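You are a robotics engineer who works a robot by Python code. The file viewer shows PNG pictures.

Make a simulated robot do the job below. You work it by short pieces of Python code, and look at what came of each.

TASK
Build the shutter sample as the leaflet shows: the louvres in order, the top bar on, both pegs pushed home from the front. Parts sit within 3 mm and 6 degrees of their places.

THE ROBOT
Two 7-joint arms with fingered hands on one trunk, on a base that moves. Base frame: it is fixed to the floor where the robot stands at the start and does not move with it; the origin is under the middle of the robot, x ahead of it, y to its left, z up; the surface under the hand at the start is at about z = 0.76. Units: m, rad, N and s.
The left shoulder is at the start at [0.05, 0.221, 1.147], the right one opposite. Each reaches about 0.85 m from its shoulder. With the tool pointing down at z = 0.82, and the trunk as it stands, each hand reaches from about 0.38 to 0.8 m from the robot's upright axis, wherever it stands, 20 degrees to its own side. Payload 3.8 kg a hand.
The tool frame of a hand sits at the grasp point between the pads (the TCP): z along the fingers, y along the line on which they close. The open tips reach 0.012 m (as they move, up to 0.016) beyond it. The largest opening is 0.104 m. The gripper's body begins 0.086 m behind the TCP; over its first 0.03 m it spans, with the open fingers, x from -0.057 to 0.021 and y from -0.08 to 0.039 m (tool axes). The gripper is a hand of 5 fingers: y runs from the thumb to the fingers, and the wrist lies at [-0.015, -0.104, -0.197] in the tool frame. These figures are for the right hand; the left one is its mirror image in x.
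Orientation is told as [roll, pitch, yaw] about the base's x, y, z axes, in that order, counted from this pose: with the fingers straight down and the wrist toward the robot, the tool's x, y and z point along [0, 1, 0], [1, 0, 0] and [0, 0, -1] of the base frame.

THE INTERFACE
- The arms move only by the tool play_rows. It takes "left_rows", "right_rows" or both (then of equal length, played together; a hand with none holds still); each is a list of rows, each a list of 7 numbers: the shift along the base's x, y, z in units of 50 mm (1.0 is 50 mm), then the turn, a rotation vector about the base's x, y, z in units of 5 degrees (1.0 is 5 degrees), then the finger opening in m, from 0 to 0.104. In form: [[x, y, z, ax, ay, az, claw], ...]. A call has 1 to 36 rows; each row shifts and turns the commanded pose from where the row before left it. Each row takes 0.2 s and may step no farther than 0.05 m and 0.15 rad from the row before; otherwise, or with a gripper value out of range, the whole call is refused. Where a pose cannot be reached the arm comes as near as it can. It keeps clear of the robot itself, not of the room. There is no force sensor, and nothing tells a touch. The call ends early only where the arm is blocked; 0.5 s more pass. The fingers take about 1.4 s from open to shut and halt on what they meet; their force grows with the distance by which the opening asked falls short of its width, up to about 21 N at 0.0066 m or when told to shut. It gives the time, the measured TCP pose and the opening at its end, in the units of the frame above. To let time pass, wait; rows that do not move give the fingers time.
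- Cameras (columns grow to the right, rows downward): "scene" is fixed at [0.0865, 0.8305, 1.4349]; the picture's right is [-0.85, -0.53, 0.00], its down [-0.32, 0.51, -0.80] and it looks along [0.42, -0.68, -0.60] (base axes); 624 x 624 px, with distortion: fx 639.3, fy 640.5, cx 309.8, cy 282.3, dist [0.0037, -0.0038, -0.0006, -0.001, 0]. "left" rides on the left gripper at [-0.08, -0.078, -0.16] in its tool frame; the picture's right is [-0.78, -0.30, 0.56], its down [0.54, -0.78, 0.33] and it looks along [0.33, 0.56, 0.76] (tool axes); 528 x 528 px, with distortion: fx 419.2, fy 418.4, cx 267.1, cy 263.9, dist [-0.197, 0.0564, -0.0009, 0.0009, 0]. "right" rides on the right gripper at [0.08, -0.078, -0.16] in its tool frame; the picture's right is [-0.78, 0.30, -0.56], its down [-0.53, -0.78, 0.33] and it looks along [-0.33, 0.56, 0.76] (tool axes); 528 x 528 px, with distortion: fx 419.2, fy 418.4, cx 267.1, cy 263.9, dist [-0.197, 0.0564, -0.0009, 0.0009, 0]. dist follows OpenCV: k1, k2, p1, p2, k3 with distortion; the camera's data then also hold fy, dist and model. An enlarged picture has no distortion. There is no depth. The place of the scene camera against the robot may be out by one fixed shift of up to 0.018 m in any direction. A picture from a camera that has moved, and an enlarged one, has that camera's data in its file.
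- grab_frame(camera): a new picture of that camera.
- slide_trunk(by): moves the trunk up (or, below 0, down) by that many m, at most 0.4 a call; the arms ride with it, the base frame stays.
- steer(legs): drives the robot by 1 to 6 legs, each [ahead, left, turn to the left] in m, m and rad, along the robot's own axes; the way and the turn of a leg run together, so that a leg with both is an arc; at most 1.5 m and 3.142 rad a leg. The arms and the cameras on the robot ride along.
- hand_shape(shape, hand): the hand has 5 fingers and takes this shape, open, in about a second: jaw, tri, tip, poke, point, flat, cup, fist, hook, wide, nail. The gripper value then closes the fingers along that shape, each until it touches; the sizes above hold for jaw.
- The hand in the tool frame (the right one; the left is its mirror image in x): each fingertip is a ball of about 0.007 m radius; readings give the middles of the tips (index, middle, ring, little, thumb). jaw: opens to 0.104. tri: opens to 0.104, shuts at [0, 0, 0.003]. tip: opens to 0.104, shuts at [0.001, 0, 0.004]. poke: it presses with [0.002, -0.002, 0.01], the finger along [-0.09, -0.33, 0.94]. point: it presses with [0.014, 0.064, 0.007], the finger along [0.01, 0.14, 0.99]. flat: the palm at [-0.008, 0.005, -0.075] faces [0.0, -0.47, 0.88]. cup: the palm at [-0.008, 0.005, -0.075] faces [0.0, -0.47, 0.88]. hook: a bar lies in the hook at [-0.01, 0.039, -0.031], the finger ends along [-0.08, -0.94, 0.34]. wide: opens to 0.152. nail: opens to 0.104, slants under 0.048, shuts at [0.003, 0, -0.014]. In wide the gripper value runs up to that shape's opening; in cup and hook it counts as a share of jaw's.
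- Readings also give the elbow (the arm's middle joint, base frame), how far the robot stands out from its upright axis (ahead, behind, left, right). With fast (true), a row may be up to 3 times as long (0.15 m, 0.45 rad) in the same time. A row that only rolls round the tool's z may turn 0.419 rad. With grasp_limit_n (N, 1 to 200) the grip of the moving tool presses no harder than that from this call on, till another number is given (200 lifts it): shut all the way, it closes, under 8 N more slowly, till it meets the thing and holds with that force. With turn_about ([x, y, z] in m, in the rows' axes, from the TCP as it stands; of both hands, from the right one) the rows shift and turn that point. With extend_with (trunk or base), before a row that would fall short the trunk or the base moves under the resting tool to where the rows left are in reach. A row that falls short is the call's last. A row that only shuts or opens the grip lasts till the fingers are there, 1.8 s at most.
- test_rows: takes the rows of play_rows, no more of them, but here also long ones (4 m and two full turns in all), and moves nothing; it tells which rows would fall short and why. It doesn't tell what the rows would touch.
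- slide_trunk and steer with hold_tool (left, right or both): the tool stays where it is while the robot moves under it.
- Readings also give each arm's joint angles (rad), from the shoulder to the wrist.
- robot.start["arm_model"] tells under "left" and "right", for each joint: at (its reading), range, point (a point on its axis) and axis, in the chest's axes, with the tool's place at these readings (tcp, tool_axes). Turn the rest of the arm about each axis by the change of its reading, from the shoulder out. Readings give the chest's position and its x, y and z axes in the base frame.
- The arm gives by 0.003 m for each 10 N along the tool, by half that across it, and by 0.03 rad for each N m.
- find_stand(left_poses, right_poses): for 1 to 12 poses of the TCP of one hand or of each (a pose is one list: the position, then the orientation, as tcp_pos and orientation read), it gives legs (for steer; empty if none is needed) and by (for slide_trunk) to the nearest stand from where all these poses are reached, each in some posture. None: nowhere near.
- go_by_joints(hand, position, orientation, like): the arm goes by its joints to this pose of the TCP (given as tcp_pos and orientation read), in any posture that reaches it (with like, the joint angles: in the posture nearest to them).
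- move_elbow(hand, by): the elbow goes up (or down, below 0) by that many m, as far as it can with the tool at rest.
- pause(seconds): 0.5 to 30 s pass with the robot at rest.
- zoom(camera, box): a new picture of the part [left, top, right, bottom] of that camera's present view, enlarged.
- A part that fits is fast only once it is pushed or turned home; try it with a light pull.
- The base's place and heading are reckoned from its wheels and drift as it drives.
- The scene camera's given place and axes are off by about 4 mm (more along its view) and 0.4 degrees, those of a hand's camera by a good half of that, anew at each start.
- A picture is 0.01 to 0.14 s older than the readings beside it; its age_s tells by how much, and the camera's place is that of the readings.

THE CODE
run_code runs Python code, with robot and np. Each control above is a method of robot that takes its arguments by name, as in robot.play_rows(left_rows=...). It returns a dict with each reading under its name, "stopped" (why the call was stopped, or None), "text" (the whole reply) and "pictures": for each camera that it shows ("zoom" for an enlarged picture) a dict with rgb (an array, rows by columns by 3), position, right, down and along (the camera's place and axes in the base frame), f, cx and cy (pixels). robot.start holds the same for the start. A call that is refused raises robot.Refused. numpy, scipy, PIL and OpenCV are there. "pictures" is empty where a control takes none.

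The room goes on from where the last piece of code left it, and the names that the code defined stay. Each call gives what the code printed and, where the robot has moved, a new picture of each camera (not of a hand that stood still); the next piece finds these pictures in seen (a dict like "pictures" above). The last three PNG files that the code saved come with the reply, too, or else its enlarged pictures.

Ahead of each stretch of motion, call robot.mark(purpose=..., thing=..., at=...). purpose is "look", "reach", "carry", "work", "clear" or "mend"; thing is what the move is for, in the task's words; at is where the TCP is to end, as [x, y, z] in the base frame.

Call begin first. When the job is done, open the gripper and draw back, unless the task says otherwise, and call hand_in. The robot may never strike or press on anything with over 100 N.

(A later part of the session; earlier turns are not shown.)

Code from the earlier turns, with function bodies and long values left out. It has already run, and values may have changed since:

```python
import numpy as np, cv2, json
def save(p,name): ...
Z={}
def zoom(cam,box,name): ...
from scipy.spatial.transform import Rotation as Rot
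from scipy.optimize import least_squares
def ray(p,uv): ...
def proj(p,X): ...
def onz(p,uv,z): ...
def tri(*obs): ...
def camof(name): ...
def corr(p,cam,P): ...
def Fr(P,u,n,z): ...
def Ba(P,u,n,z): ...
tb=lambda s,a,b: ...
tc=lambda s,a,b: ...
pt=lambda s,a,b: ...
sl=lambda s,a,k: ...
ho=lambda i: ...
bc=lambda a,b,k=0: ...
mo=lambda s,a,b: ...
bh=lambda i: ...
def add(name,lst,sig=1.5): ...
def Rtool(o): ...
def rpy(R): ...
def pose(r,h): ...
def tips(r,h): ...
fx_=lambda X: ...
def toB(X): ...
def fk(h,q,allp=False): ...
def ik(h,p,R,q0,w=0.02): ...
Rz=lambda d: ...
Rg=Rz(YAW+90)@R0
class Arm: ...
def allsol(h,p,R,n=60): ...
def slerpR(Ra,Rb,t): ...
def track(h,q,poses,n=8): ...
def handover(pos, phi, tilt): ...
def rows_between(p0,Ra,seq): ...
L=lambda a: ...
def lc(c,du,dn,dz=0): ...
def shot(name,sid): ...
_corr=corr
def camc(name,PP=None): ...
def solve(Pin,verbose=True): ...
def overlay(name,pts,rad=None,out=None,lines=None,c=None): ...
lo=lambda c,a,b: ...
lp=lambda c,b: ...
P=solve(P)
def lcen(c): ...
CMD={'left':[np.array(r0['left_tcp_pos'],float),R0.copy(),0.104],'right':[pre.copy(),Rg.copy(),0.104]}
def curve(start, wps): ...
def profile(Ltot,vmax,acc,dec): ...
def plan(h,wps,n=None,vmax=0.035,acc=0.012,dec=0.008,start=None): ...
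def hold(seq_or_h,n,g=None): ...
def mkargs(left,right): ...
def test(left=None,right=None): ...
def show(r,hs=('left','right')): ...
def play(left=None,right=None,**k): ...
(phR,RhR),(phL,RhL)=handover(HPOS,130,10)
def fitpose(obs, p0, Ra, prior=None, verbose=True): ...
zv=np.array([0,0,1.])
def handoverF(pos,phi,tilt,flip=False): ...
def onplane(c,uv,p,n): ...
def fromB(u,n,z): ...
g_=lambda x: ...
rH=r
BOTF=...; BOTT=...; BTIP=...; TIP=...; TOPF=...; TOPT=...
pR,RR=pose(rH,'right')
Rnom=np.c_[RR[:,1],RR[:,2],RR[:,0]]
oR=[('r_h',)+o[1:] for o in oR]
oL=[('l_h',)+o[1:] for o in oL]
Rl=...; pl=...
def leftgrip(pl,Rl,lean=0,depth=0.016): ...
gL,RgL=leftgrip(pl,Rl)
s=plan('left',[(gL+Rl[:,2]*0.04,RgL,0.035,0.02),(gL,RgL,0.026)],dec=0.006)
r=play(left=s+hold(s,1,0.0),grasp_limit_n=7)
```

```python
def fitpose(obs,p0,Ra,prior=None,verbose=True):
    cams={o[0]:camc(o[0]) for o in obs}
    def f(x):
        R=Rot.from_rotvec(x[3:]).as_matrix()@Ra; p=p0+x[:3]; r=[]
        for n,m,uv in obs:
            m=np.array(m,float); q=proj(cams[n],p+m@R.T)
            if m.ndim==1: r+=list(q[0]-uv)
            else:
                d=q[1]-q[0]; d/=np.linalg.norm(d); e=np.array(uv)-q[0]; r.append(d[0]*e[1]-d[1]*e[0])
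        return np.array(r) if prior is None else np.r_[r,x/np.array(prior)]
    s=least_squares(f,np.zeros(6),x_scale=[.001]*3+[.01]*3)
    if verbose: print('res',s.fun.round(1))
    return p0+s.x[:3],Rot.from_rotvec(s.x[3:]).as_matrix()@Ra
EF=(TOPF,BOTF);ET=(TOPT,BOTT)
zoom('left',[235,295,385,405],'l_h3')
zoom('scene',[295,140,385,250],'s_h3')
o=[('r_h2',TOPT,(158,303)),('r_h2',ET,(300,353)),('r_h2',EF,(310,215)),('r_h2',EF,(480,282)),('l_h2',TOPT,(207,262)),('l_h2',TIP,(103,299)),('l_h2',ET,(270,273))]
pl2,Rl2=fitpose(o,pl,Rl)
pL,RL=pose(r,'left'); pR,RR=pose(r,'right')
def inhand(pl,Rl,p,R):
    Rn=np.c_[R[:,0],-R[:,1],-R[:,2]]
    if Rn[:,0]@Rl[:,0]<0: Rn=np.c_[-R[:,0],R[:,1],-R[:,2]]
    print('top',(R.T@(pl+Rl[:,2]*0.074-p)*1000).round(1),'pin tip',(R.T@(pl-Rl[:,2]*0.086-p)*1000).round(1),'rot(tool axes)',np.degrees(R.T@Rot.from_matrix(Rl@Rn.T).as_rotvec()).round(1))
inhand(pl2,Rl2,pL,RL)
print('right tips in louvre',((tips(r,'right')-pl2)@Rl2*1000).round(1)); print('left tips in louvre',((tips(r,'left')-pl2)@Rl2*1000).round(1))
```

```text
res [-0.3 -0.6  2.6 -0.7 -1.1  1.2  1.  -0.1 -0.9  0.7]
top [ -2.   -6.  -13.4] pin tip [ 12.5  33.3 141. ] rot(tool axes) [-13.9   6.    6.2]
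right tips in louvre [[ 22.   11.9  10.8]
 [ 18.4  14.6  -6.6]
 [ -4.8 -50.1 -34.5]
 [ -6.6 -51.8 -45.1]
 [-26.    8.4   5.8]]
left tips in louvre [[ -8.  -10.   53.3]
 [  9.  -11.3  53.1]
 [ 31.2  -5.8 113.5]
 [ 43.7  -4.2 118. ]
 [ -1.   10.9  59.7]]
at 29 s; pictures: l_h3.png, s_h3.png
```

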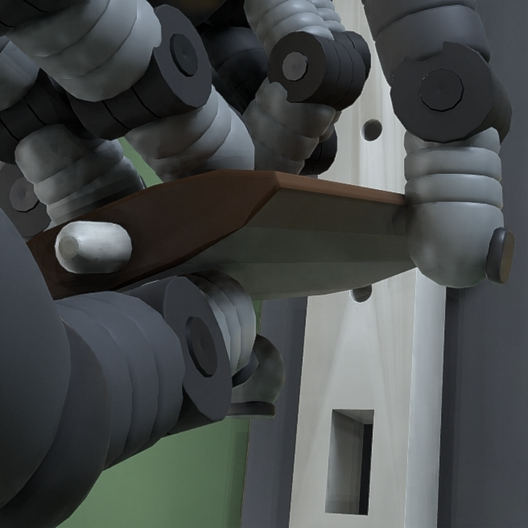

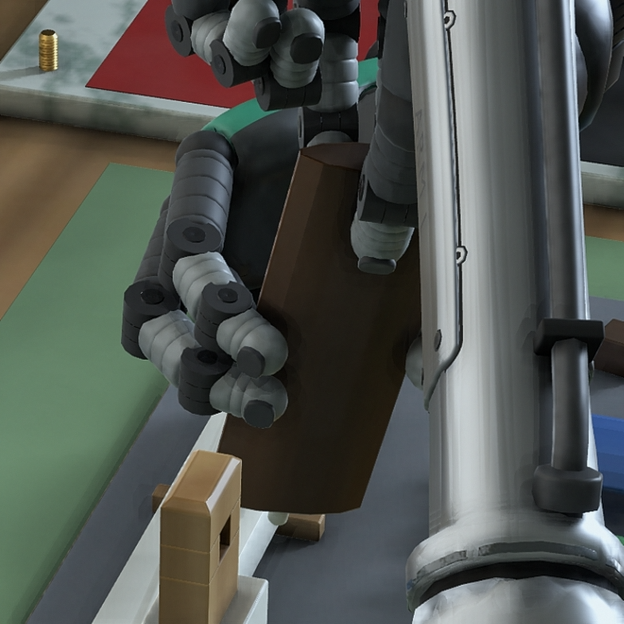

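```python
back=phR-RhR[:,2]*0.06
robot.mark(purpose='clear',thing='brown louvre',at=L(back))
s=hold('right',1,0.068)+plan('right',[(back,RhR,0.068)],start=[phR,RhR,0.068])
r=play(right=s)
print(r['left_fingertips'],r['left_opening'])
zoom('left',[235,295,385,405],'l_h3')
zoom('scene',[295,140,385,250],'s_h3')
zoom('right',[60,130,360,430],'r_h3')
```

```text
t 31.7 stopped None
right [0.5379 0.0155 0.9509] err mm [-0.1  0.8  0.5] deg [ 0.11 -0.06 -0.24] open 0.0683 q [0.998, 0.394, -0.792, 1.079, 2.211, -1.211, -0.028]
[[-0.0092, 0.008, 0.0051], [0.0091, 0.0104, 0.0036], [0.0251, -0.0036, -0.0663], [0.037, -0.0049, -0.0712], [0.0004, -0.0124, 0.0028]] 0.004
at 32 s; pictures: scene, right, l_h3.png, s_h3.png, r_h3.png
```

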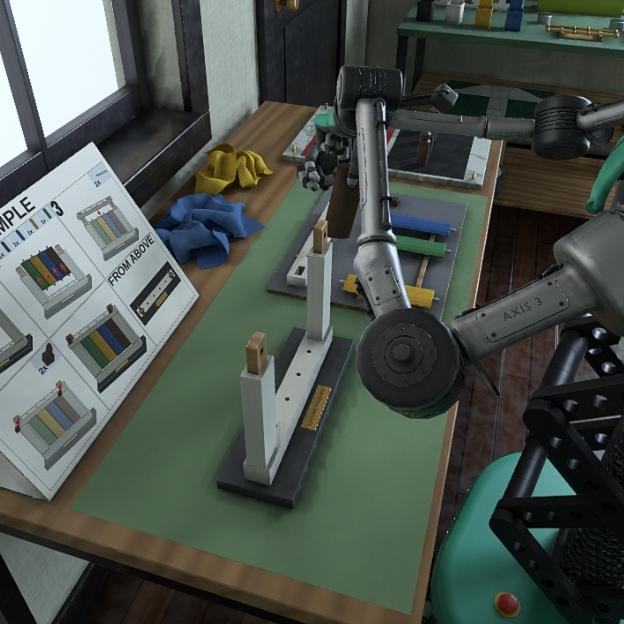

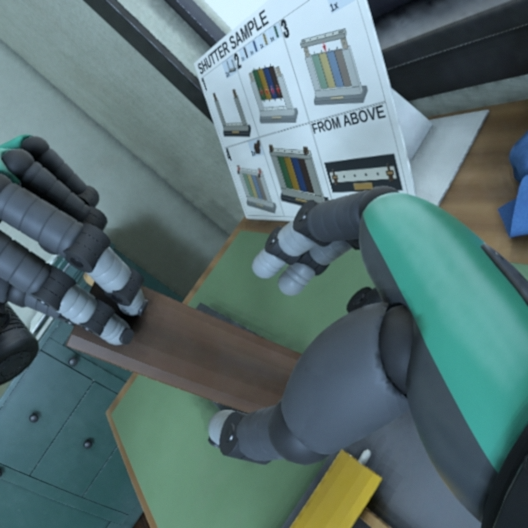

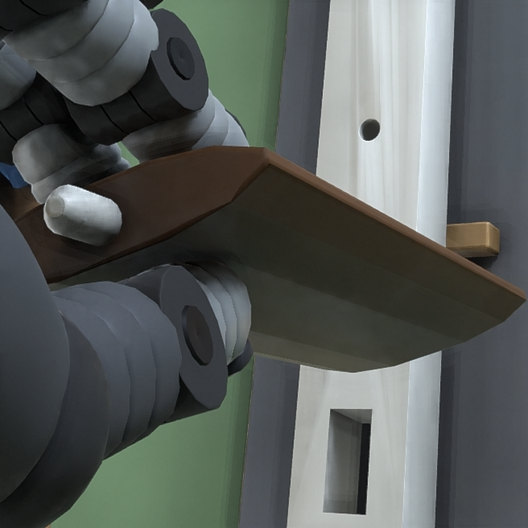

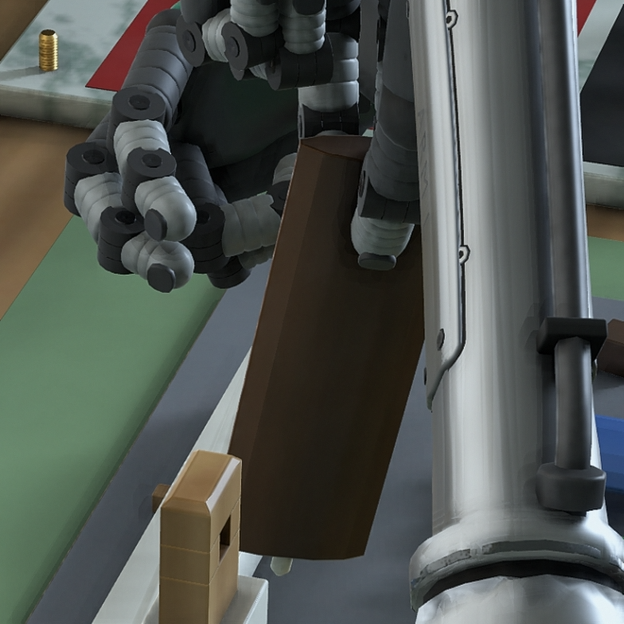

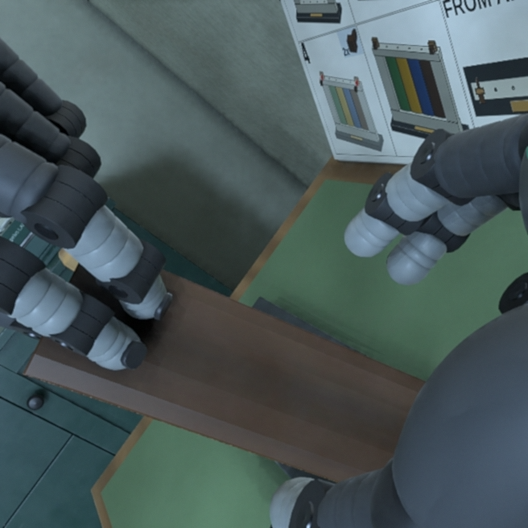

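```python
oL=[('l_h3',TIP,(57,208)),('l_h3',TOPT,(267,149)),('l_h3',BOTT,(526,299)),('l_h3',BOTF,(356,371))]
oS=[('s_h3',TOPF,(301,142)),('s_h3',BOTT,(364,555)),('s_h3',BTIP,(280,574)),('s_h3',EF,(232,450))]
oR=[('r_h3',TOPT,(25,376)),('r_h3',EF,(200,284)),('r_h3',EF,(420,379)),('r_h3',ET,(250,452))]
pL,RL=pose(r,'left')
for o in (oL,oL+oS,oL+oS+oR):
    pl2,Rl2=fitpose(o,pl,Rl); inhand(pl2,Rl2,pL,RL)
print('left tips in louvre',((tips(r,'left')-pl2)@Rl2*1000).round(1))
def louv_lines(pl,Rl):
    xs=np.array([-23,-15,-5,5,15,23])*1e-3; ys=np.array([0.6,3.5,5,5,3.5,0.6])*1e-3
    sec=[(x,y) for x,y in zip(xs,ys)]+[(x,-y) for x,y in zip(xs[::-1],ys[::-1])]
    W=lambda m:pl+Rl@np.array(m); ls=[]
    for z in (-0.074,0.074):
        for i in range(12): ls.append((W(sec[i]+(z,)),W(sec[(i+1)%12]+(z,))))
    ls+=[(W(TOPF),W(BOTF)),(W(TOPT),W(BOTT))]
    return ls
for n in ['l_h3','s_h3']: overlay(n,[pl2+Rl2@TIP,pl2+Rl2@BTIP],lines=louv_lines(pl2,Rl2))
```

```text
res [  6.4  -1.   -6.6   1.5  10.8  -4.  -11.    3.4]
top [ 2.2  1.4 -4.7] pin tip [ 12.9  12.4 154.6] rot(tool axes) [-3.8  4.   3.8]
res [ -2.   -1.4  -0.6  -0.4   6.6  -5.  -23.6   1.8   1.5   8.6   7.4   3.6   6.6   8.3   4.8]
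top [ -2.3  -3.4 -15. ] pin tip [ 11.4  10.6 143.8] rot(tool axes) [-4.8  5.1  4.6]
res [ -2.3  -2.3  -1.7   0.2   5.1  -4.9 -24.9   0.3  -0.8   9.5   5.5   4.9   4.7   9.2   2.9  -0.7  -0.6  -5.6  -7.3  -4.2]
top [ -1.9  -2.8 -14.3] pin tip [ 11.9  11.1 144.5] rot(tool axes) [-4.8  5.2  4.9]
left tips in louvre [[ -8.2  -9.9  54.5]
 [ 10.3 -10.8  54.2]
 [ 31.6  -1.  123.4]
 [ 43.7   1.  127.3]
 [ -0.1  11.   57.7]]
at 32 s; pictures: l_h3_o.png, s_h3_o.png
```

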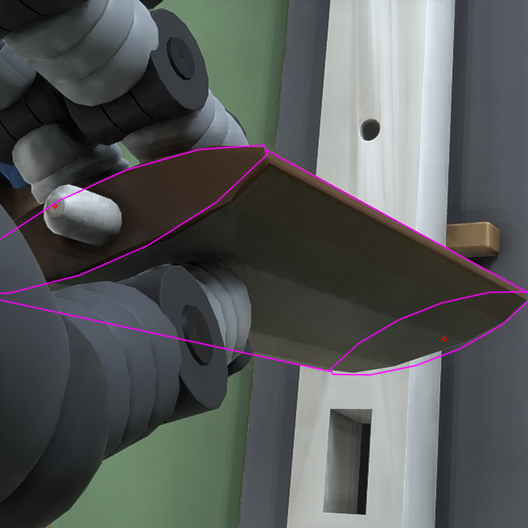

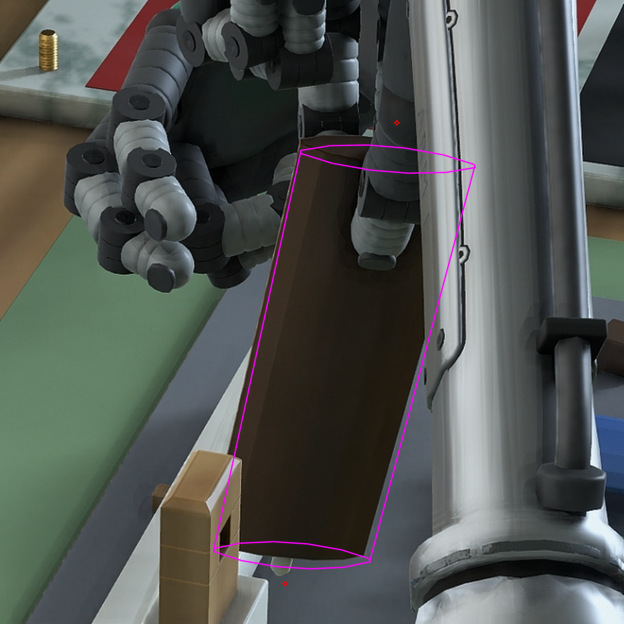

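```python
oL[3]=('l_h3',BOTF,(329,369))
pl2,Rl2=fitpose(oL+oS+oR,pl,Rl); inhand(pl2,Rl2,pL,RL)
a=P['fyaw']; FN=np.array([np.cos(a),np.sin(a),0]); FU=np.array([-np.sin(a),np.cos(a),0])
Rup=np.c_[FU,-FN,zv]     # louvre upright: x along the frame (left), y to the front, z up
def relpose(pl,Rl,p,R): return R.T@(pl-p),R.T@Rl
def handfor(rel,tip,Rt=Rup):
    R=Rt@rel[1].T; return tip+Rt[:,2]*0.086-R@rel[0],R
rel=relpose(pl2,Rl2,pL,RL)
tipw=ho(0)(P)+FU*0.006+zv*0.009
pI,RI=handfor(rel,tipw); print(pI,np.degrees(rpy(RI)))
robot.mark(purpose='carry',thing='brown louvre',at=L(pI))
v1=Fr(P,-0.135,0.075,0);v1[2]=1.0; v2=Fr(P,-0.055,0.06,0);v2[2]=0.985
sl_=plan('left',[(v1,slerpR(RgL,RI,0.65),0.0,0.06),(v2,RI,0.0,0.04),(pI,RI,0.0)],vmax=0.028,acc=0.007,dec=0.005)
def toF(X):
    d=np.array(X)-[P['fx'],P['fy'],P['fz']]; return (np.array([d@FU,d@FN,d[2]])*1000).round(1)
for p,R,g in sl_:
    c=p+R@rel[0]; Rr=R@rel[1]; print(toF(p),toF(c+Rr@BOTT),toF(c+Rr@TOPT),toF(c+Rr@BTIP))
gb=lcen('blue')+[0,0,0.035]
sr_=plan('right',[(gb+zv*0.09,slerpR(RhR,Rg,0.8),0.06,0.08),(gb,Rg,0.056)],n=len(sl_))
test(sl_,sr_)
```

```text
res [-2.7 -3.5 -0.3  2.6 -1.4 -3.4 -6.1 -0.5  0.6  5.7  1.5  3.1  0.3  5.7 -0.7 -2.9 -0.3 -4.7 -3.9 -2.6]
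top [ -2.2  -3.  -15. ] pin tip [ 13.1  11.7 143.6] rot(tool axes) [-5.   5.8  6. ]
[0.4438 0.2614 0.9629] [-5.509   5.2654 20.541 ]
[-263.2   -1.4  186.4] [-291.8    1.9   54.7] [-267.8  -27.   197.8] [-285.6   25.5   46. ]
[-256.8    2.4  186.6] [-285.2    5.6   54.8] [-262.4  -22.9  198.3] [-278.1   28.9   46. ]
[-246.5    8.5  186.9] [-274.5   11.7   55.1] [-253.7  -16.2  199. ] [-265.9   34.4   45.9]
[-232.1   17.1  187.4] [-259.7   20.1   55.5] [-241.5   -6.7  199.9] [-249.1   41.7   45.9]
[-216.2   26.6  188. ] [-243.3   29.3   56. ] [-227.8    4.1  201. ] [-230.6   49.6   45.9]
[-200.3   36.1  188.6] [-226.8   38.5   56.4] [-214.    15.1  202. ] [-212.3   57.3   45.9]
[-184.4   45.6  189.1] [-210.4   47.7   56.8] [-200.1   26.3  202.9] [-194.1   64.7   46. ]
[-168.5   55.   189.6] [-194.1   56.8   57.3] [-186.    37.7  203.8] [-176.2   71.9   46.2]
[-152.2   62.7  189.6] [-177.5   64.1   57.2] [-171.4   47.5  204.2] [-158.2   77.1   45.8]
[-135.5   67.5  188.8] [-160.4   68.4   56.3] [-156.    54.6  203.5] [-139.9   79.3   44.6]
[-118.3   69.4  187. ] [-142.9   69.8   54.4] [-140.    58.9  202. ] [-121.4   78.4   42.6]
[-100.6   68.4  184.3] [-124.9   68.3   51.7] [-123.2   60.3  199.5] [-102.7   74.5   39.8]
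[-82.5  65.2 181. ] [-106.6   64.5   48.3] [-105.8   59.6  196.2] [-83.9  68.3  36.3]
[-65.7  55.9 175.4] [-89.7  54.7  42.7] [-89.5  53.  190.7] [-66.7  56.   30.7]
[-60.1  37.1 167.3] [-84.   35.6  34.6] [-84.   35.4 182.6] [-61.   35.7  22.6]
[-61.5  21.5 161.2] [-85.4  20.   28.6] [-85.4  20.  176.6] [-62.4  20.   16.6]
[-63.4  10.4 157. ] [-87.3   8.9  24.4] [-87.3   8.9 172.4] [-64.3   8.9  12.4]
[-64.5   3.7 154.5] [-88.4   2.2  21.8] [-88.4   2.2 169.8] [-65.4   2.2   9.8]
[-64.9   1.5 153.7] [-88.8   0.   21. ] [-88.8   0.  169. ] [-65.8   0.    9. ]
{'left': 19, 'right': 19} every row is in reach
left fingertips at the last pose, as now bent (base frame): [[0.455, 0.256, 0.959], [0.45, 0.274, 0.959], [0.435, 0.292, 1.028], [0.43, 0.304, 1.032], [0.433, 0.258, 0.962]]
right fingertips at the last pose, as now bent (base frame): [[0.463, -0.148, 0.813], [0.48, -0.144, 0.813], [0.508, -0.186, 0.873], [0.519, -0.184, 0.879], [0.493, -0.226, 0.814]]
at 32 s; pictures: scene
```

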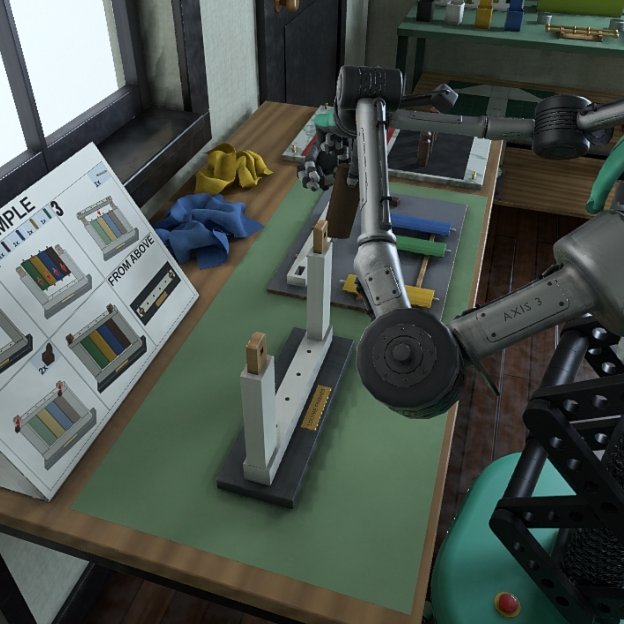

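```python
r=play(sl_,sr_)
print(r['left_fingertips'],r['left_opening'])
def zoomat(cam,X,half,name):
    c=_corr(robot.grab_frame(camera=cam)['pictures'][cam],cam,P); u,v=proj(c,X)[0]; W=624 if cam=='scene' else 528
    u=float(np.clip(u,half,W-half)); v=float(np.clip(v,half,W-half))
    return zoom(cam,[int(u-half),int(v-half),int(u-half)+2*half,int(v-half)+2*half],name)
zoomat('scene',ho(0)(P)+zv*0.015,32,'s_i')
zoomat('scene',ho(0)(P)+zv*0.085,75,'s_i2')
zoomat('left',ho(0)(P)+zv*0.09,90,'l_i')
```

```text
t 35.8 stopped None
left [0.4448 0.2617 0.9637] err mm [1.  0.3 0.8] deg [ 0.11  0.23 -0.1 ] open 0.0037 q [0.663, 1.154, -0.361, 2.314, 0.929, -1.669, 1.166]
right [ 0.483  -0.1861  0.8154] err mm [ 0.5 -0.7 -1.5] deg [ 0.13 -0.26 -0.02] open 0.0563 q [0.958, 0.812, -0.878, 1.499, 1.702, -1.464, -1.351]
[[-0.0096, 0.0067, 0.0049], [0.0084, 0.0098, 0.0042], [0.0251, -0.0036, -0.0663], [0.037, -0.0049, -0.0712], [0.0004, -0.0124, 0.0028]] 0.0037
at 36 s; pictures: scene, right, left, s_i.png, s_i2.png, l_i.png
```

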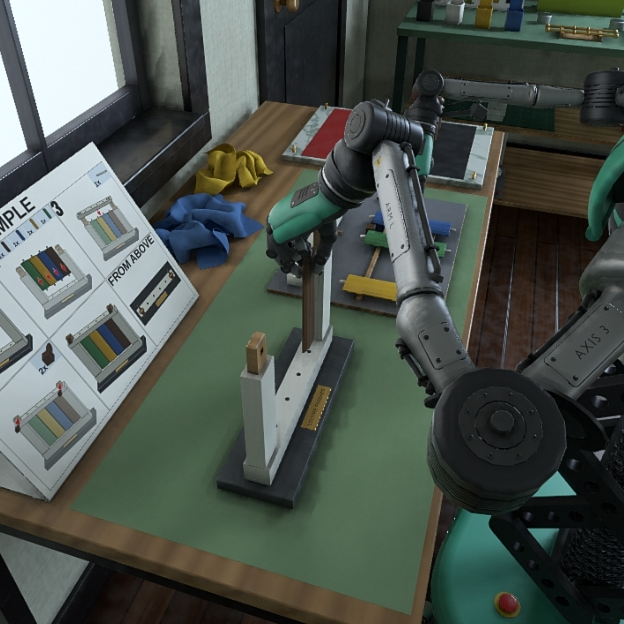

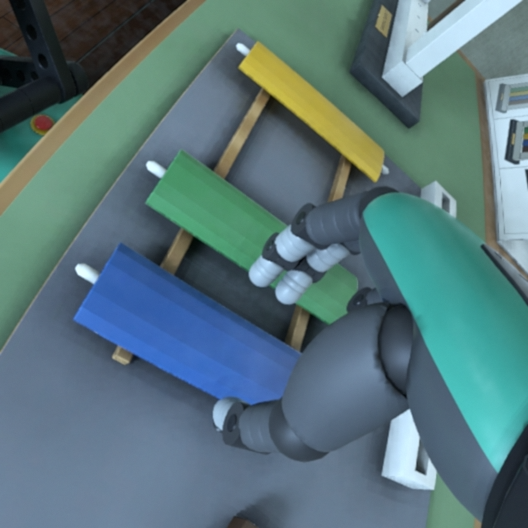

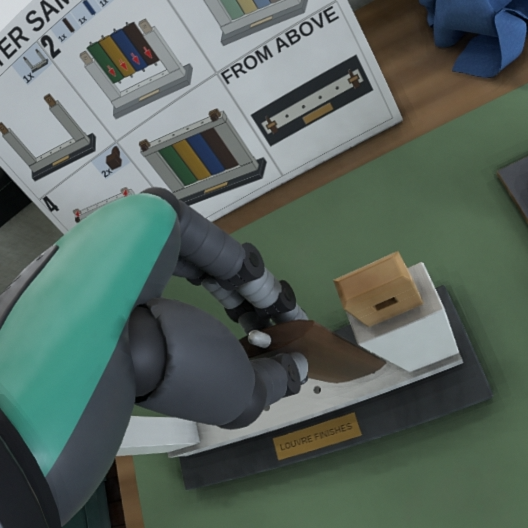

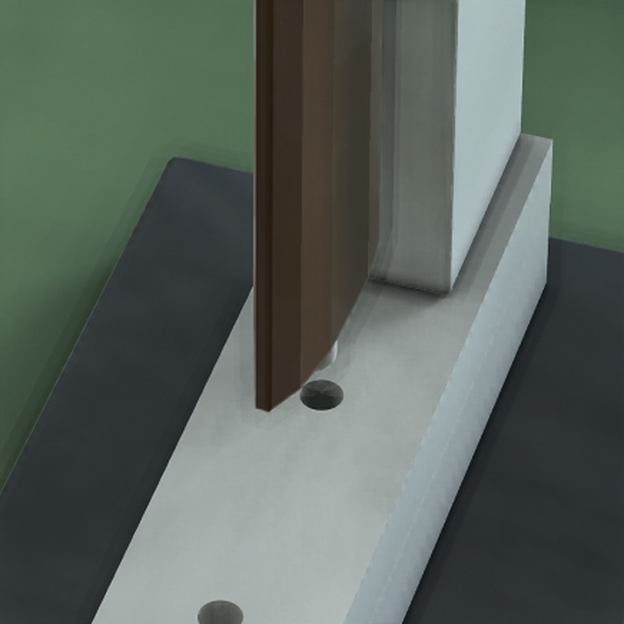

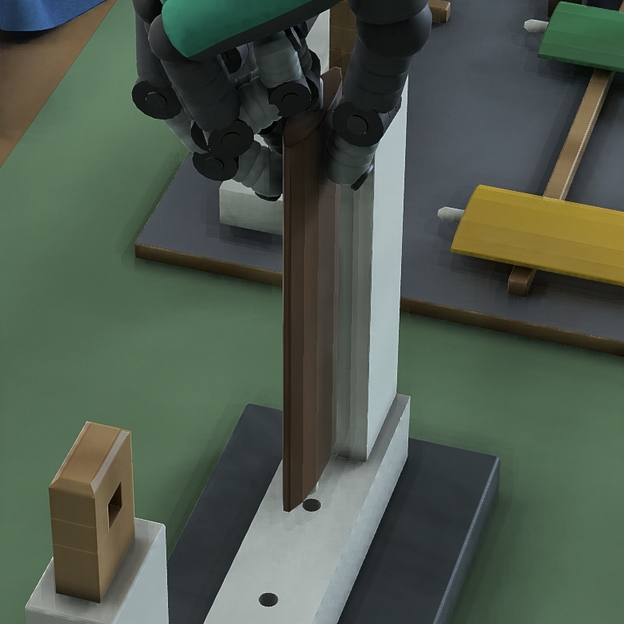

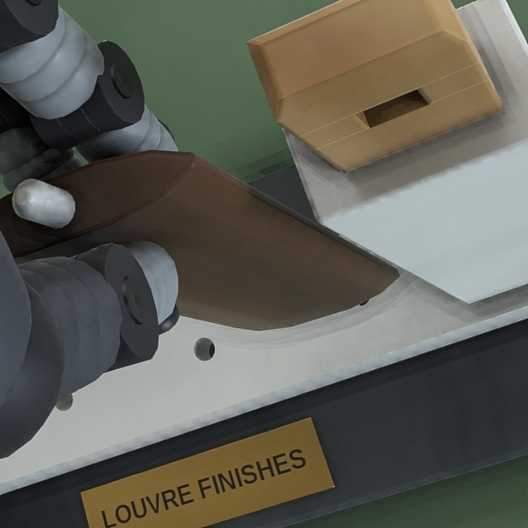

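```python
rI=r
zoom('left',[305,325,395,415],'l_i3')
zoom('left',[240,295,330,385],'l_i4')
zoom('scene',[290,228,334,272],'s_i3')
```

```text
at 36 s; pictures: l_i3.png, l_i4.png, s_i3.png
```

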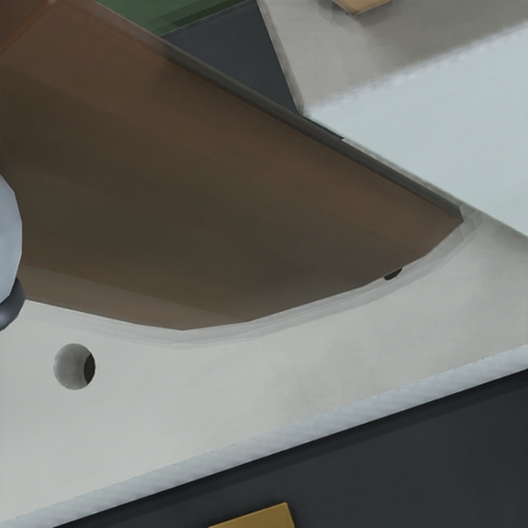

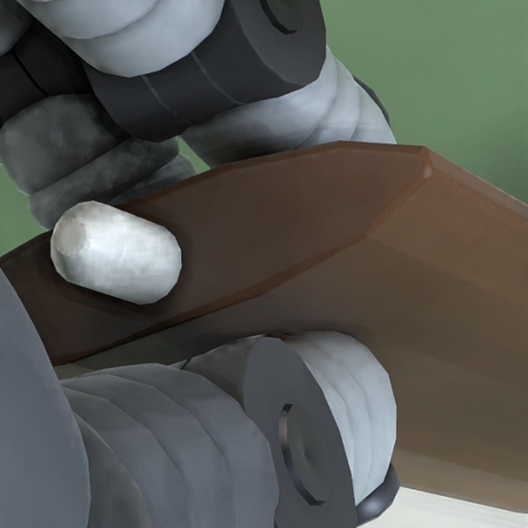

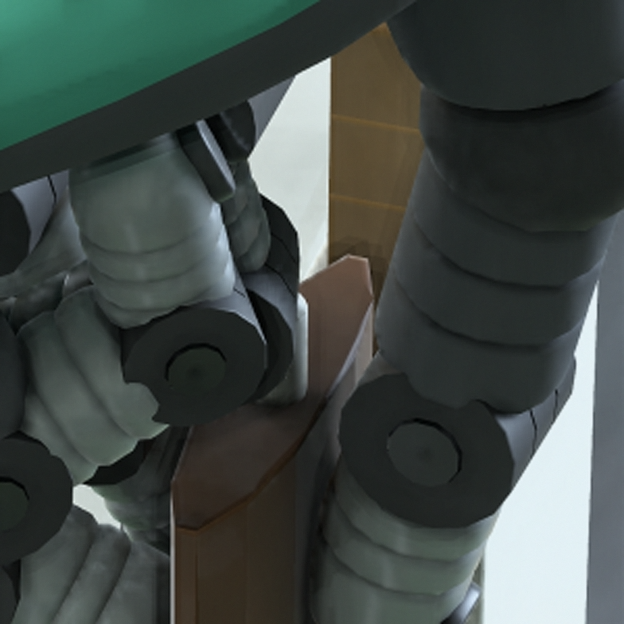

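```python
P.update(pl_u0=0.0,pl_u1=0.0,pl_n0=0.0,pl_n1=0.0,pl_z=0.0)
P.update(pl_u0=-0.04,pl_u1=0.04,pl_n0=-0.043,pl_n1=-0.023,pl_z=-0.029)
plc=lambda i,j:(lambda P:Fr(P,P['pl_u%d'%i],P['pl_n%d'%j],P['pl_z']))
pb=lambda s,a,b:(lambda P:Fr(P,s*P['c']+a*P['pw'],b*P['pd'],0))
add('s_holes',[(plc(0,1),(379,329)),(plc(0,0),(459,347)),(plc(1,0),(360,601)),(plc(1,1),(275,580))],1)
add('l_holes',[(plc(0,1),(404,308)),(plc(0,0),(471,386))],1)
add('r2_holes',[(plc(1,0),(118,220)),(plc(1,1),(171,270)),(plc(0,1),(108,451)),(plc(0,0),(47,400))],1)
for n in ['l_i','l_i3','l_i4']: Z[n+'_1']=Z[n]; shot(n+'_1','L1')
add('l_i_1',[(ho(1),(204.5,349)),(tc(-1,1,1),(247,42)),(tc(-1,1,-1),(277,123)),(tc(-1,-1,-1),(471,42)),(tb(-1,1,-1),(345,173)),(tb(-1,-1,-1),(504,110)),(pt(-1,1,-1),(320,223)),
 (sl(-1,1,1),(362,111)),(sl(-1,-1,1),(420,88)),(sl(-1,-1,0),(430,103)),(sl(-1,1,0),(370,128)),(plc(0,1),(311,418)),(plc(0,0),(334,488)),(plc(1,1),(80,492))],1.2)
add('l_i3_1',[(ho(1),(74.5,366.5))],0.8)
Z['s_i_1']=Z['s_i']; add('s_i_1',[(ho(0),(321.5,395))],1.0)
P=solve(P)
a=P['fyaw']; FN=np.array([np.cos(a),np.sin(a),0]); FU=np.array([-np.sin(a),np.cos(a),0]); Rup=np.c_[FU,-FN,zv]
e=0.0011
cn=lambda sx,sy,sz:(sx*0.023,sy*e,sz*0.074)
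o=[('s_i',cn(1,-1,-1),(256,408)),('s_i',cn(1,1,-1),(270,411)),('s_i3',cn(1,-1,1),(176,527)),('s_i3',cn(1,1,1),(196,528)),('s_i3',cn(-1,-1,1),(349,254)),('s_i3',cn(-1,1,1),(369,259)),
('l_i3_1',cn(-1,1,-1),(464,221)),('l_i3_1',cn(1,1,-1),(186,330)),('l_i4_1',TIP,(71,238)),('l_i4_1',cn(-1,1,1),(431,172)),('l_i4_1',cn(-1,-1,1),(424,146))]
def report(pl,Rl,i):
    print('tip-hole (u,n,z)',(toF(pl+Rl@BTIP)-toF(ho(i)(P))).round(1),'top-hole',(toF(pl+Rl@TIP)-toF(ho(i)(P))).round(1),'rot about (u,n,z)',np.degrees(np.c_[FU,FN,zv].T@Rot.from_matrix(Rl@Rup.T).as_rotvec()).round(2))
pl3,Rl3=fitpose(o,tipw+zv*0.086,Rup); report(pl3,Rl3,0)
def louv_lines(pl,Rl):
    xs=np.array([-23,-16.5,-6,6,16.5,23])*1e-3; ys=np.array([1.1,3.7,5,5,3.7,1.1])*1e-3
    sec=[(x,y) for x,y in zip(xs,ys)]+[(x,-y) for x,y in zip(xs[::-1],ys[::-1])]
    W=lambda m:pl+Rl@np.array(m); ls=[]
    for z in (-0.074,0.074):
        for i in range(12): ls.append((W(sec[i]+(z,)),W(sec[(i+1)%12]+(z,))))
    for z,rr in ((-0.083,0.003),(-0.086,0.0015),(0.083,0.003),(0.086,0.0015)):
        c=[(rr*np.cos(t),rr*np.sin(t),z) for t in np.linspace(0,2*np.pi,13)]
        ls+=[(W(c[i]),W(c[i+1])) for i in range(12)]
    return ls
for n in ['l_i3_1','l_i4_1','s_i']: overlay(n,[ho(0)(P),ho(1)(P)],lines=louv_lines(pl3,Rl3))
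```

```text
fx 426.0±0.5; fy 323.4±0.7; fz 808.8±0.8; fyaw 256.9±1.7; p 47.8±0.1; c 117.6±0.3; pw 19.6±0.1; pd 11.7±0.1; H 148.9±0.4; tw 12.9±0.1; td 5.9±0.0; sw 4.4±0.1; s0 18.2±0.1; s1 26.8±0.1; th 36.7±0.2; bx 602.4±0.6; by -34.7±0.7; bz 794.7±0.9; byaw 257.7±1.8; bl 137.5±0.3; bd 16.8±0.1; bh 17.7±0.3; mw 13.3±0.1; md 6.2±0.1; scene_t0 -1.9±1.3; scene_r0 -2.7±0.8; scene_t1 -10.2±0.7; scene_r1 3.9±1.4; scene_t2 -0.6±2.3; scene_r2 -9.4±1.2; left_t0 -1.1±0.6; left_r0 0.1±1.2; left_t1 0.3±0.5; left_r1 0.3±1.2; left_t2 1.7±0.8; left_r2 -3.5±1.6; right_t0 1.3±0.6; right_r0 -1.9±1.6; right_t1 -0.0±0.6; right_r1 -0.1±1.4; right_t2 0.4±0.7; right_r2 5.7±1.5; L0_t0 0.2±0.4; L0_r0 -0.2±0.9; L0_t1 0.1±0.4; L0_r1 -0.2±0.9; L0_t2 -0.3±0.5; L0_r2 -0.2±1.1; R0_t0 0.2±0.5; R0_r0 0.4±1.1; R0_t1 -0.1±0.5; R0_r1 0.9±1.1; R0_t2 0.4±0.6; R0_r2 0.3±1.0; R1_t0 0.1±0.5; R1_r0 -0.5±1.0; R1_t1 -0.2±0.5; R1_r1 -0.8±1.1; R1_t2 -0.4±0.6; R1_r2 0.4±1.0; ln -154.5±0.4; lu 34.1±0.2; lp 74.7±0.2; lz -12.9±0.3; ll 74.0±0.2; lw 22.9±0.1; lt 85.9±0.2; pl_u0 -39.7±0.2; pl_u1 39.8±0.2; pl_n0 -43.8±0.2; pl_n1 -24.1±0.1; pl_z -28.9±0.2; L1_t0 -0.5±0.5; L1_r0 0.3±0.9; L1_t1 -0.1±0.4; L1_r1 0.0±1.0; L1_t2 0.4±0.5; L1_r2 -0.3±1.1
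rms 0.6398211726432479
l_i_1 [362. 111.] [-5.3175  2.8386]
res [  6.6  -5.7   7.2  -5.1  -0.9   4.9   2.7   8.8  -2.5  -1.    0.3  -1.4  18.5  -1.7 -34.2  -5.4  -3.   -0.6   4.3   0.4   2.8  -2.8]
tip-hole (u,n,z) [ 4.7 -1.8 11.5] top-hole [  6.1  -0.7 183.5] rot about (u,n,z) [ 0.34 -0.49 -2.04]
at 36 s; pictures: l_i3_1_o.png, l_i4_1_o.png, s_i_o.png
```

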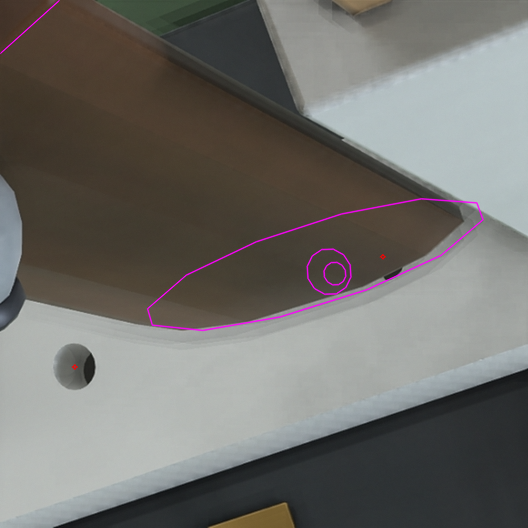

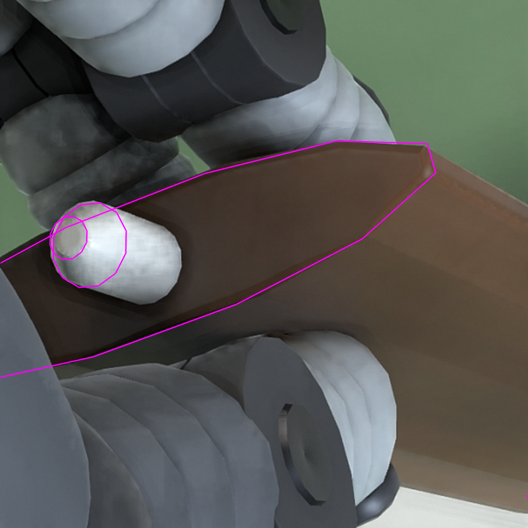

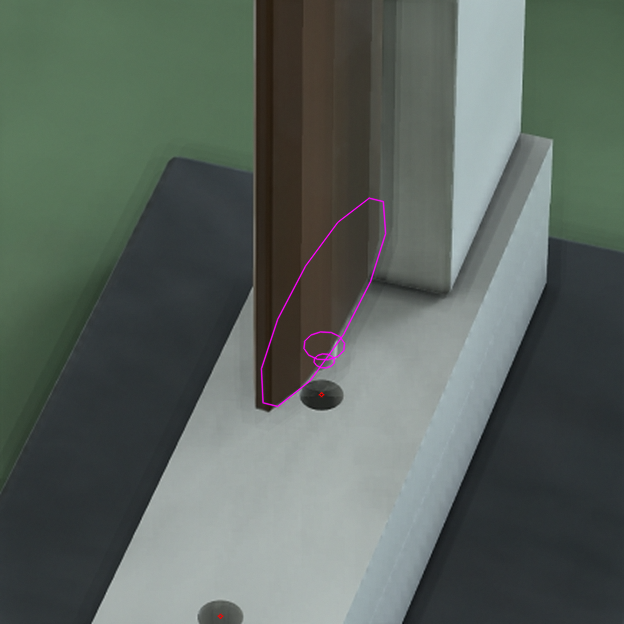

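```python
o[7]=('l_i3_1',(0.0165,0.0037,-0.074),(186,330))
o+=[('l_i3_1',(cn(1,1,1),cn(1,1,-1)),(40,302)),('l_i3_1',(-0.0165,0.0037,-0.074),(427,257)),('l_i3_1',(cn(-1,-1,1),cn(-1,-1,-1)),(200,62))]
pl3,Rl3=fitpose(o,pl3,Rl3); report(pl3,Rl3,0)
for n in ['l_i3_1','s_i3','s_i']: overlay(n,[ho(0)(P),ho(1)(P)],lines=louv_lines(pl3,Rl3))
pL,RL=pose(rI,'left'); inhand(pl3,Rl3,pL,RL)
```

```text
res [-1.4 -0.6 -0.8  0.1 -1.7 -0.6  1.9  3.4 -1.6 -0.7  1.1 -1.1  2.3  0.6 -0.   0.7 -4.8 -0.5  3.   2.5  1.6 -0.9 -2.2 -2.6 -0.1  3.5]
tip-hole (u,n,z) [ 6.8 -1.3 11.9] top-hole [  6.1  -0.8 183.9] rot about (u,n,z) [ 0.16  0.25 -2.23]
top [ -2.3  -5.1 -16.4] pin tip [ 13.2   9.8 142.1] rot(tool axes) [-4.9  5.9  8.2]
at 36 s; pictures: l_i3_1_o.png, s_i3_o.png, s_i_o.png
```

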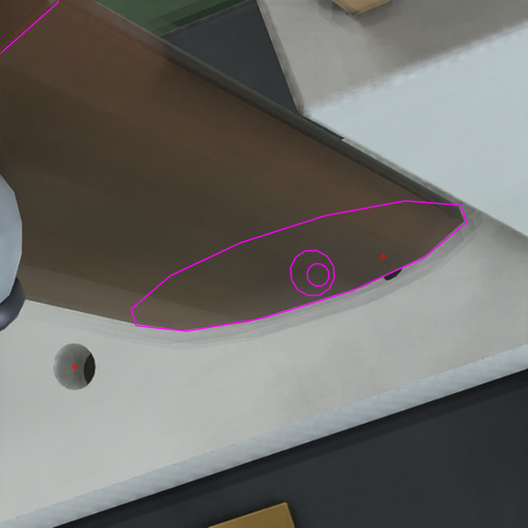

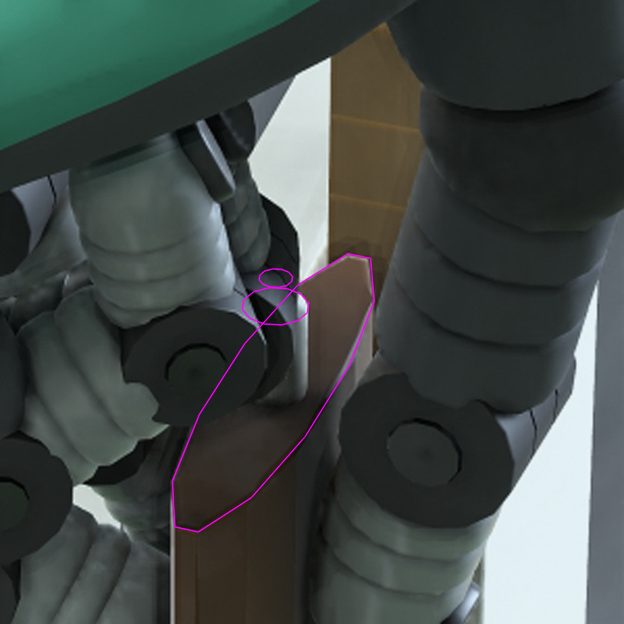

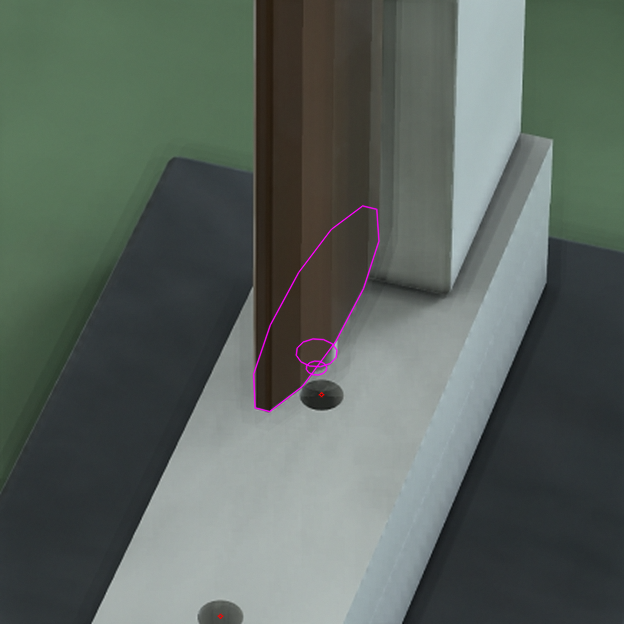

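```python
rel=relpose(pl3,Rl3,CMD['left'][0],CMD['left'][1])
pI,RI=handfor(rel,ho(0)(P)+zv*0.002)
pE,_=handfor(rel,ho(0)(P)-zv*0.012)
robot.mark(purpose='carry',thing='brown louvre',at=L(pE))
s=plan('left',[(pI+zv*0.003,RI,0.0,0.002),(pI,RI,0.0)],acc=0.005,dec=0.003)
r=play(left=s)
zoomat('scene',ho(0)(P)+zv*0.015,32,'s_i')
zoom('left',[305,325,395,415],'l_i3')
pp,Rp=CMD['left'][0]+CMD['left'][1]@rel[0],CMD['left'][1]@rel[1]
overlay('s_i',[ho(0)(P),ho(1)(P)],lines=louv_lines(pp,Rp))
```

```text
t 36.9 stopped None
left [0.447  0.2555 0.9535] err mm [ 0.8 -0.1  0.5] deg [-0.24  0.23  0.09] open 0.0037 q [0.661, 1.122, -0.396, 2.314, 0.876, -1.684, 1.22]
at 37 s; pictures: scene, left, s_i.png, l_i3.png, s_i_o.png
```

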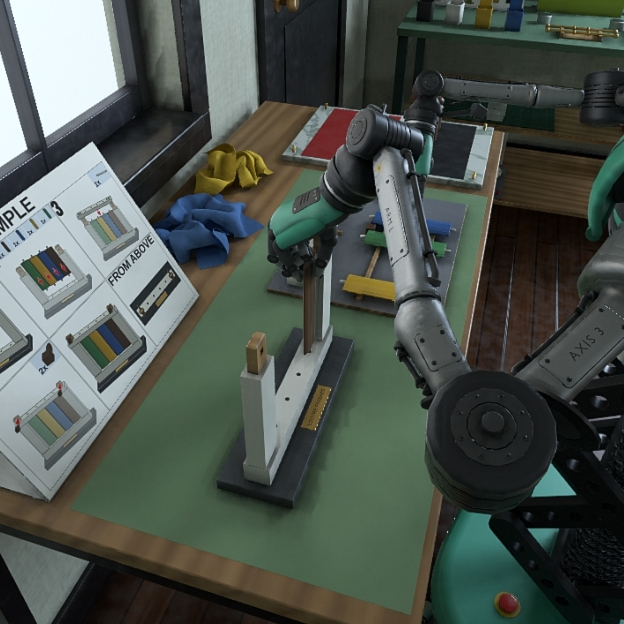

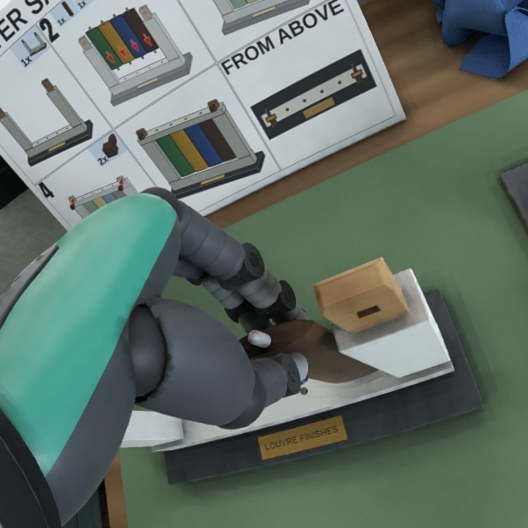

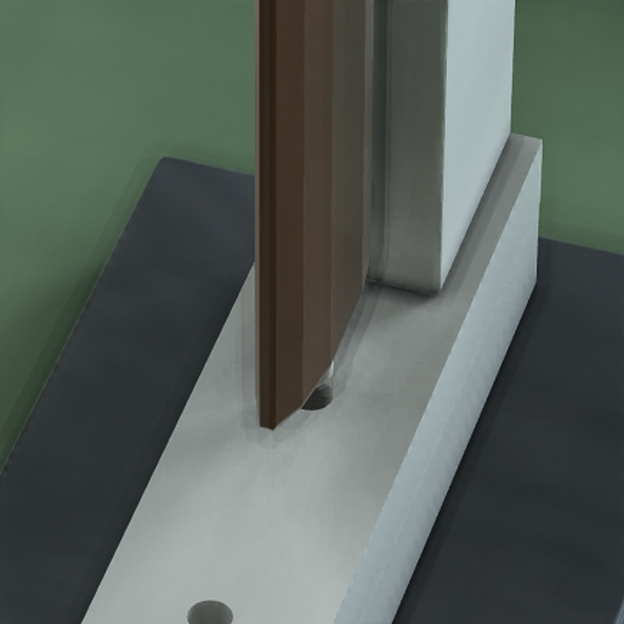

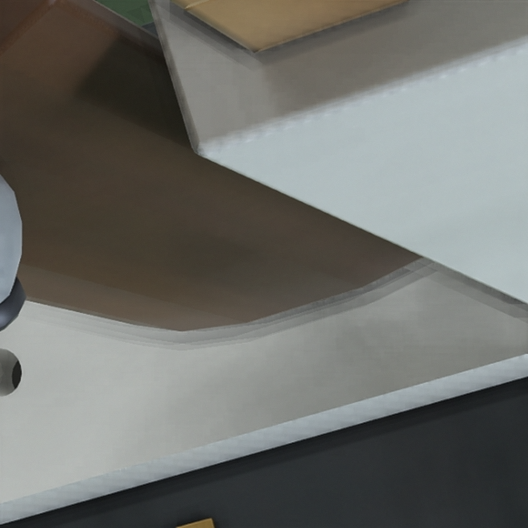

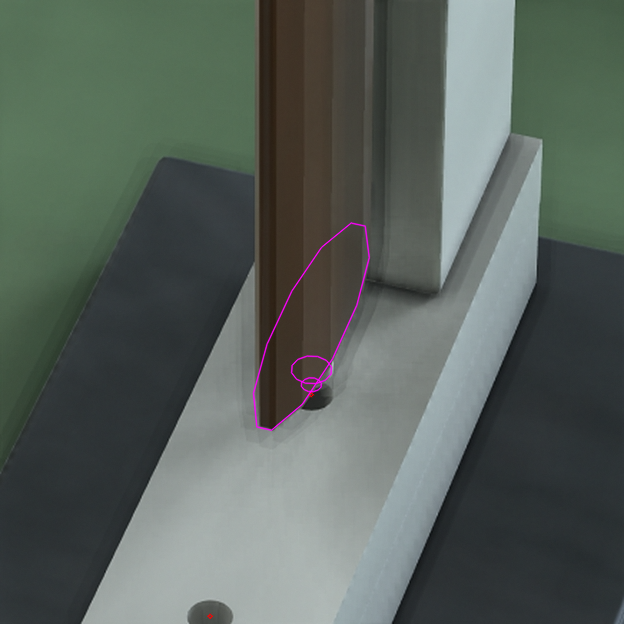

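```python
pE,_=handfor(rel,ho(0)(P)-zv*0.0125)
robot.mark(purpose='work',thing='brown louvre',at=L(pE))
s=plan('left',[(pE,RI,0.0)],vmax=0.003,acc=0.003,dec=0.003)
r=play(left=s); print(r['left_fingertips'])
zoomat('scene',ho(0)(P)+zv*0.015,32,'s_i')
zoomat('scene',ho(0)(P)+zv*0.085,75,'s_i2')
pp,Rp=ho(0)(P)+zv*0.074,Rup
overlay('s_i',[ho(0)(P),ho(1)(P)],lines=louv_lines(pp,Rp))
overlay('s_i2',[ho(0)(P),ho(1)(P)],lines=louv_lines(pp,Rp))
```

```text
t 38.6 stopped None
left [0.447  0.2564 0.9407] err mm [0.8 0.8 2.2] deg [-0.22  0.05  0.16] open 0.0038 q [0.623, 1.133, -0.403, 2.314, 0.848, -1.646, 1.229]
[[-0.0096, 0.0067, 0.0049], [0.0087, 0.0098, 0.0042], [0.0251, -0.0036, -0.0663], [0.037, -0.0049, -0.0712], [0.0004, -0.0124, 0.0028]]
at 39 s; pictures: scene, left, s_i2.png, s_i_o.png, s_i2_o.png
```

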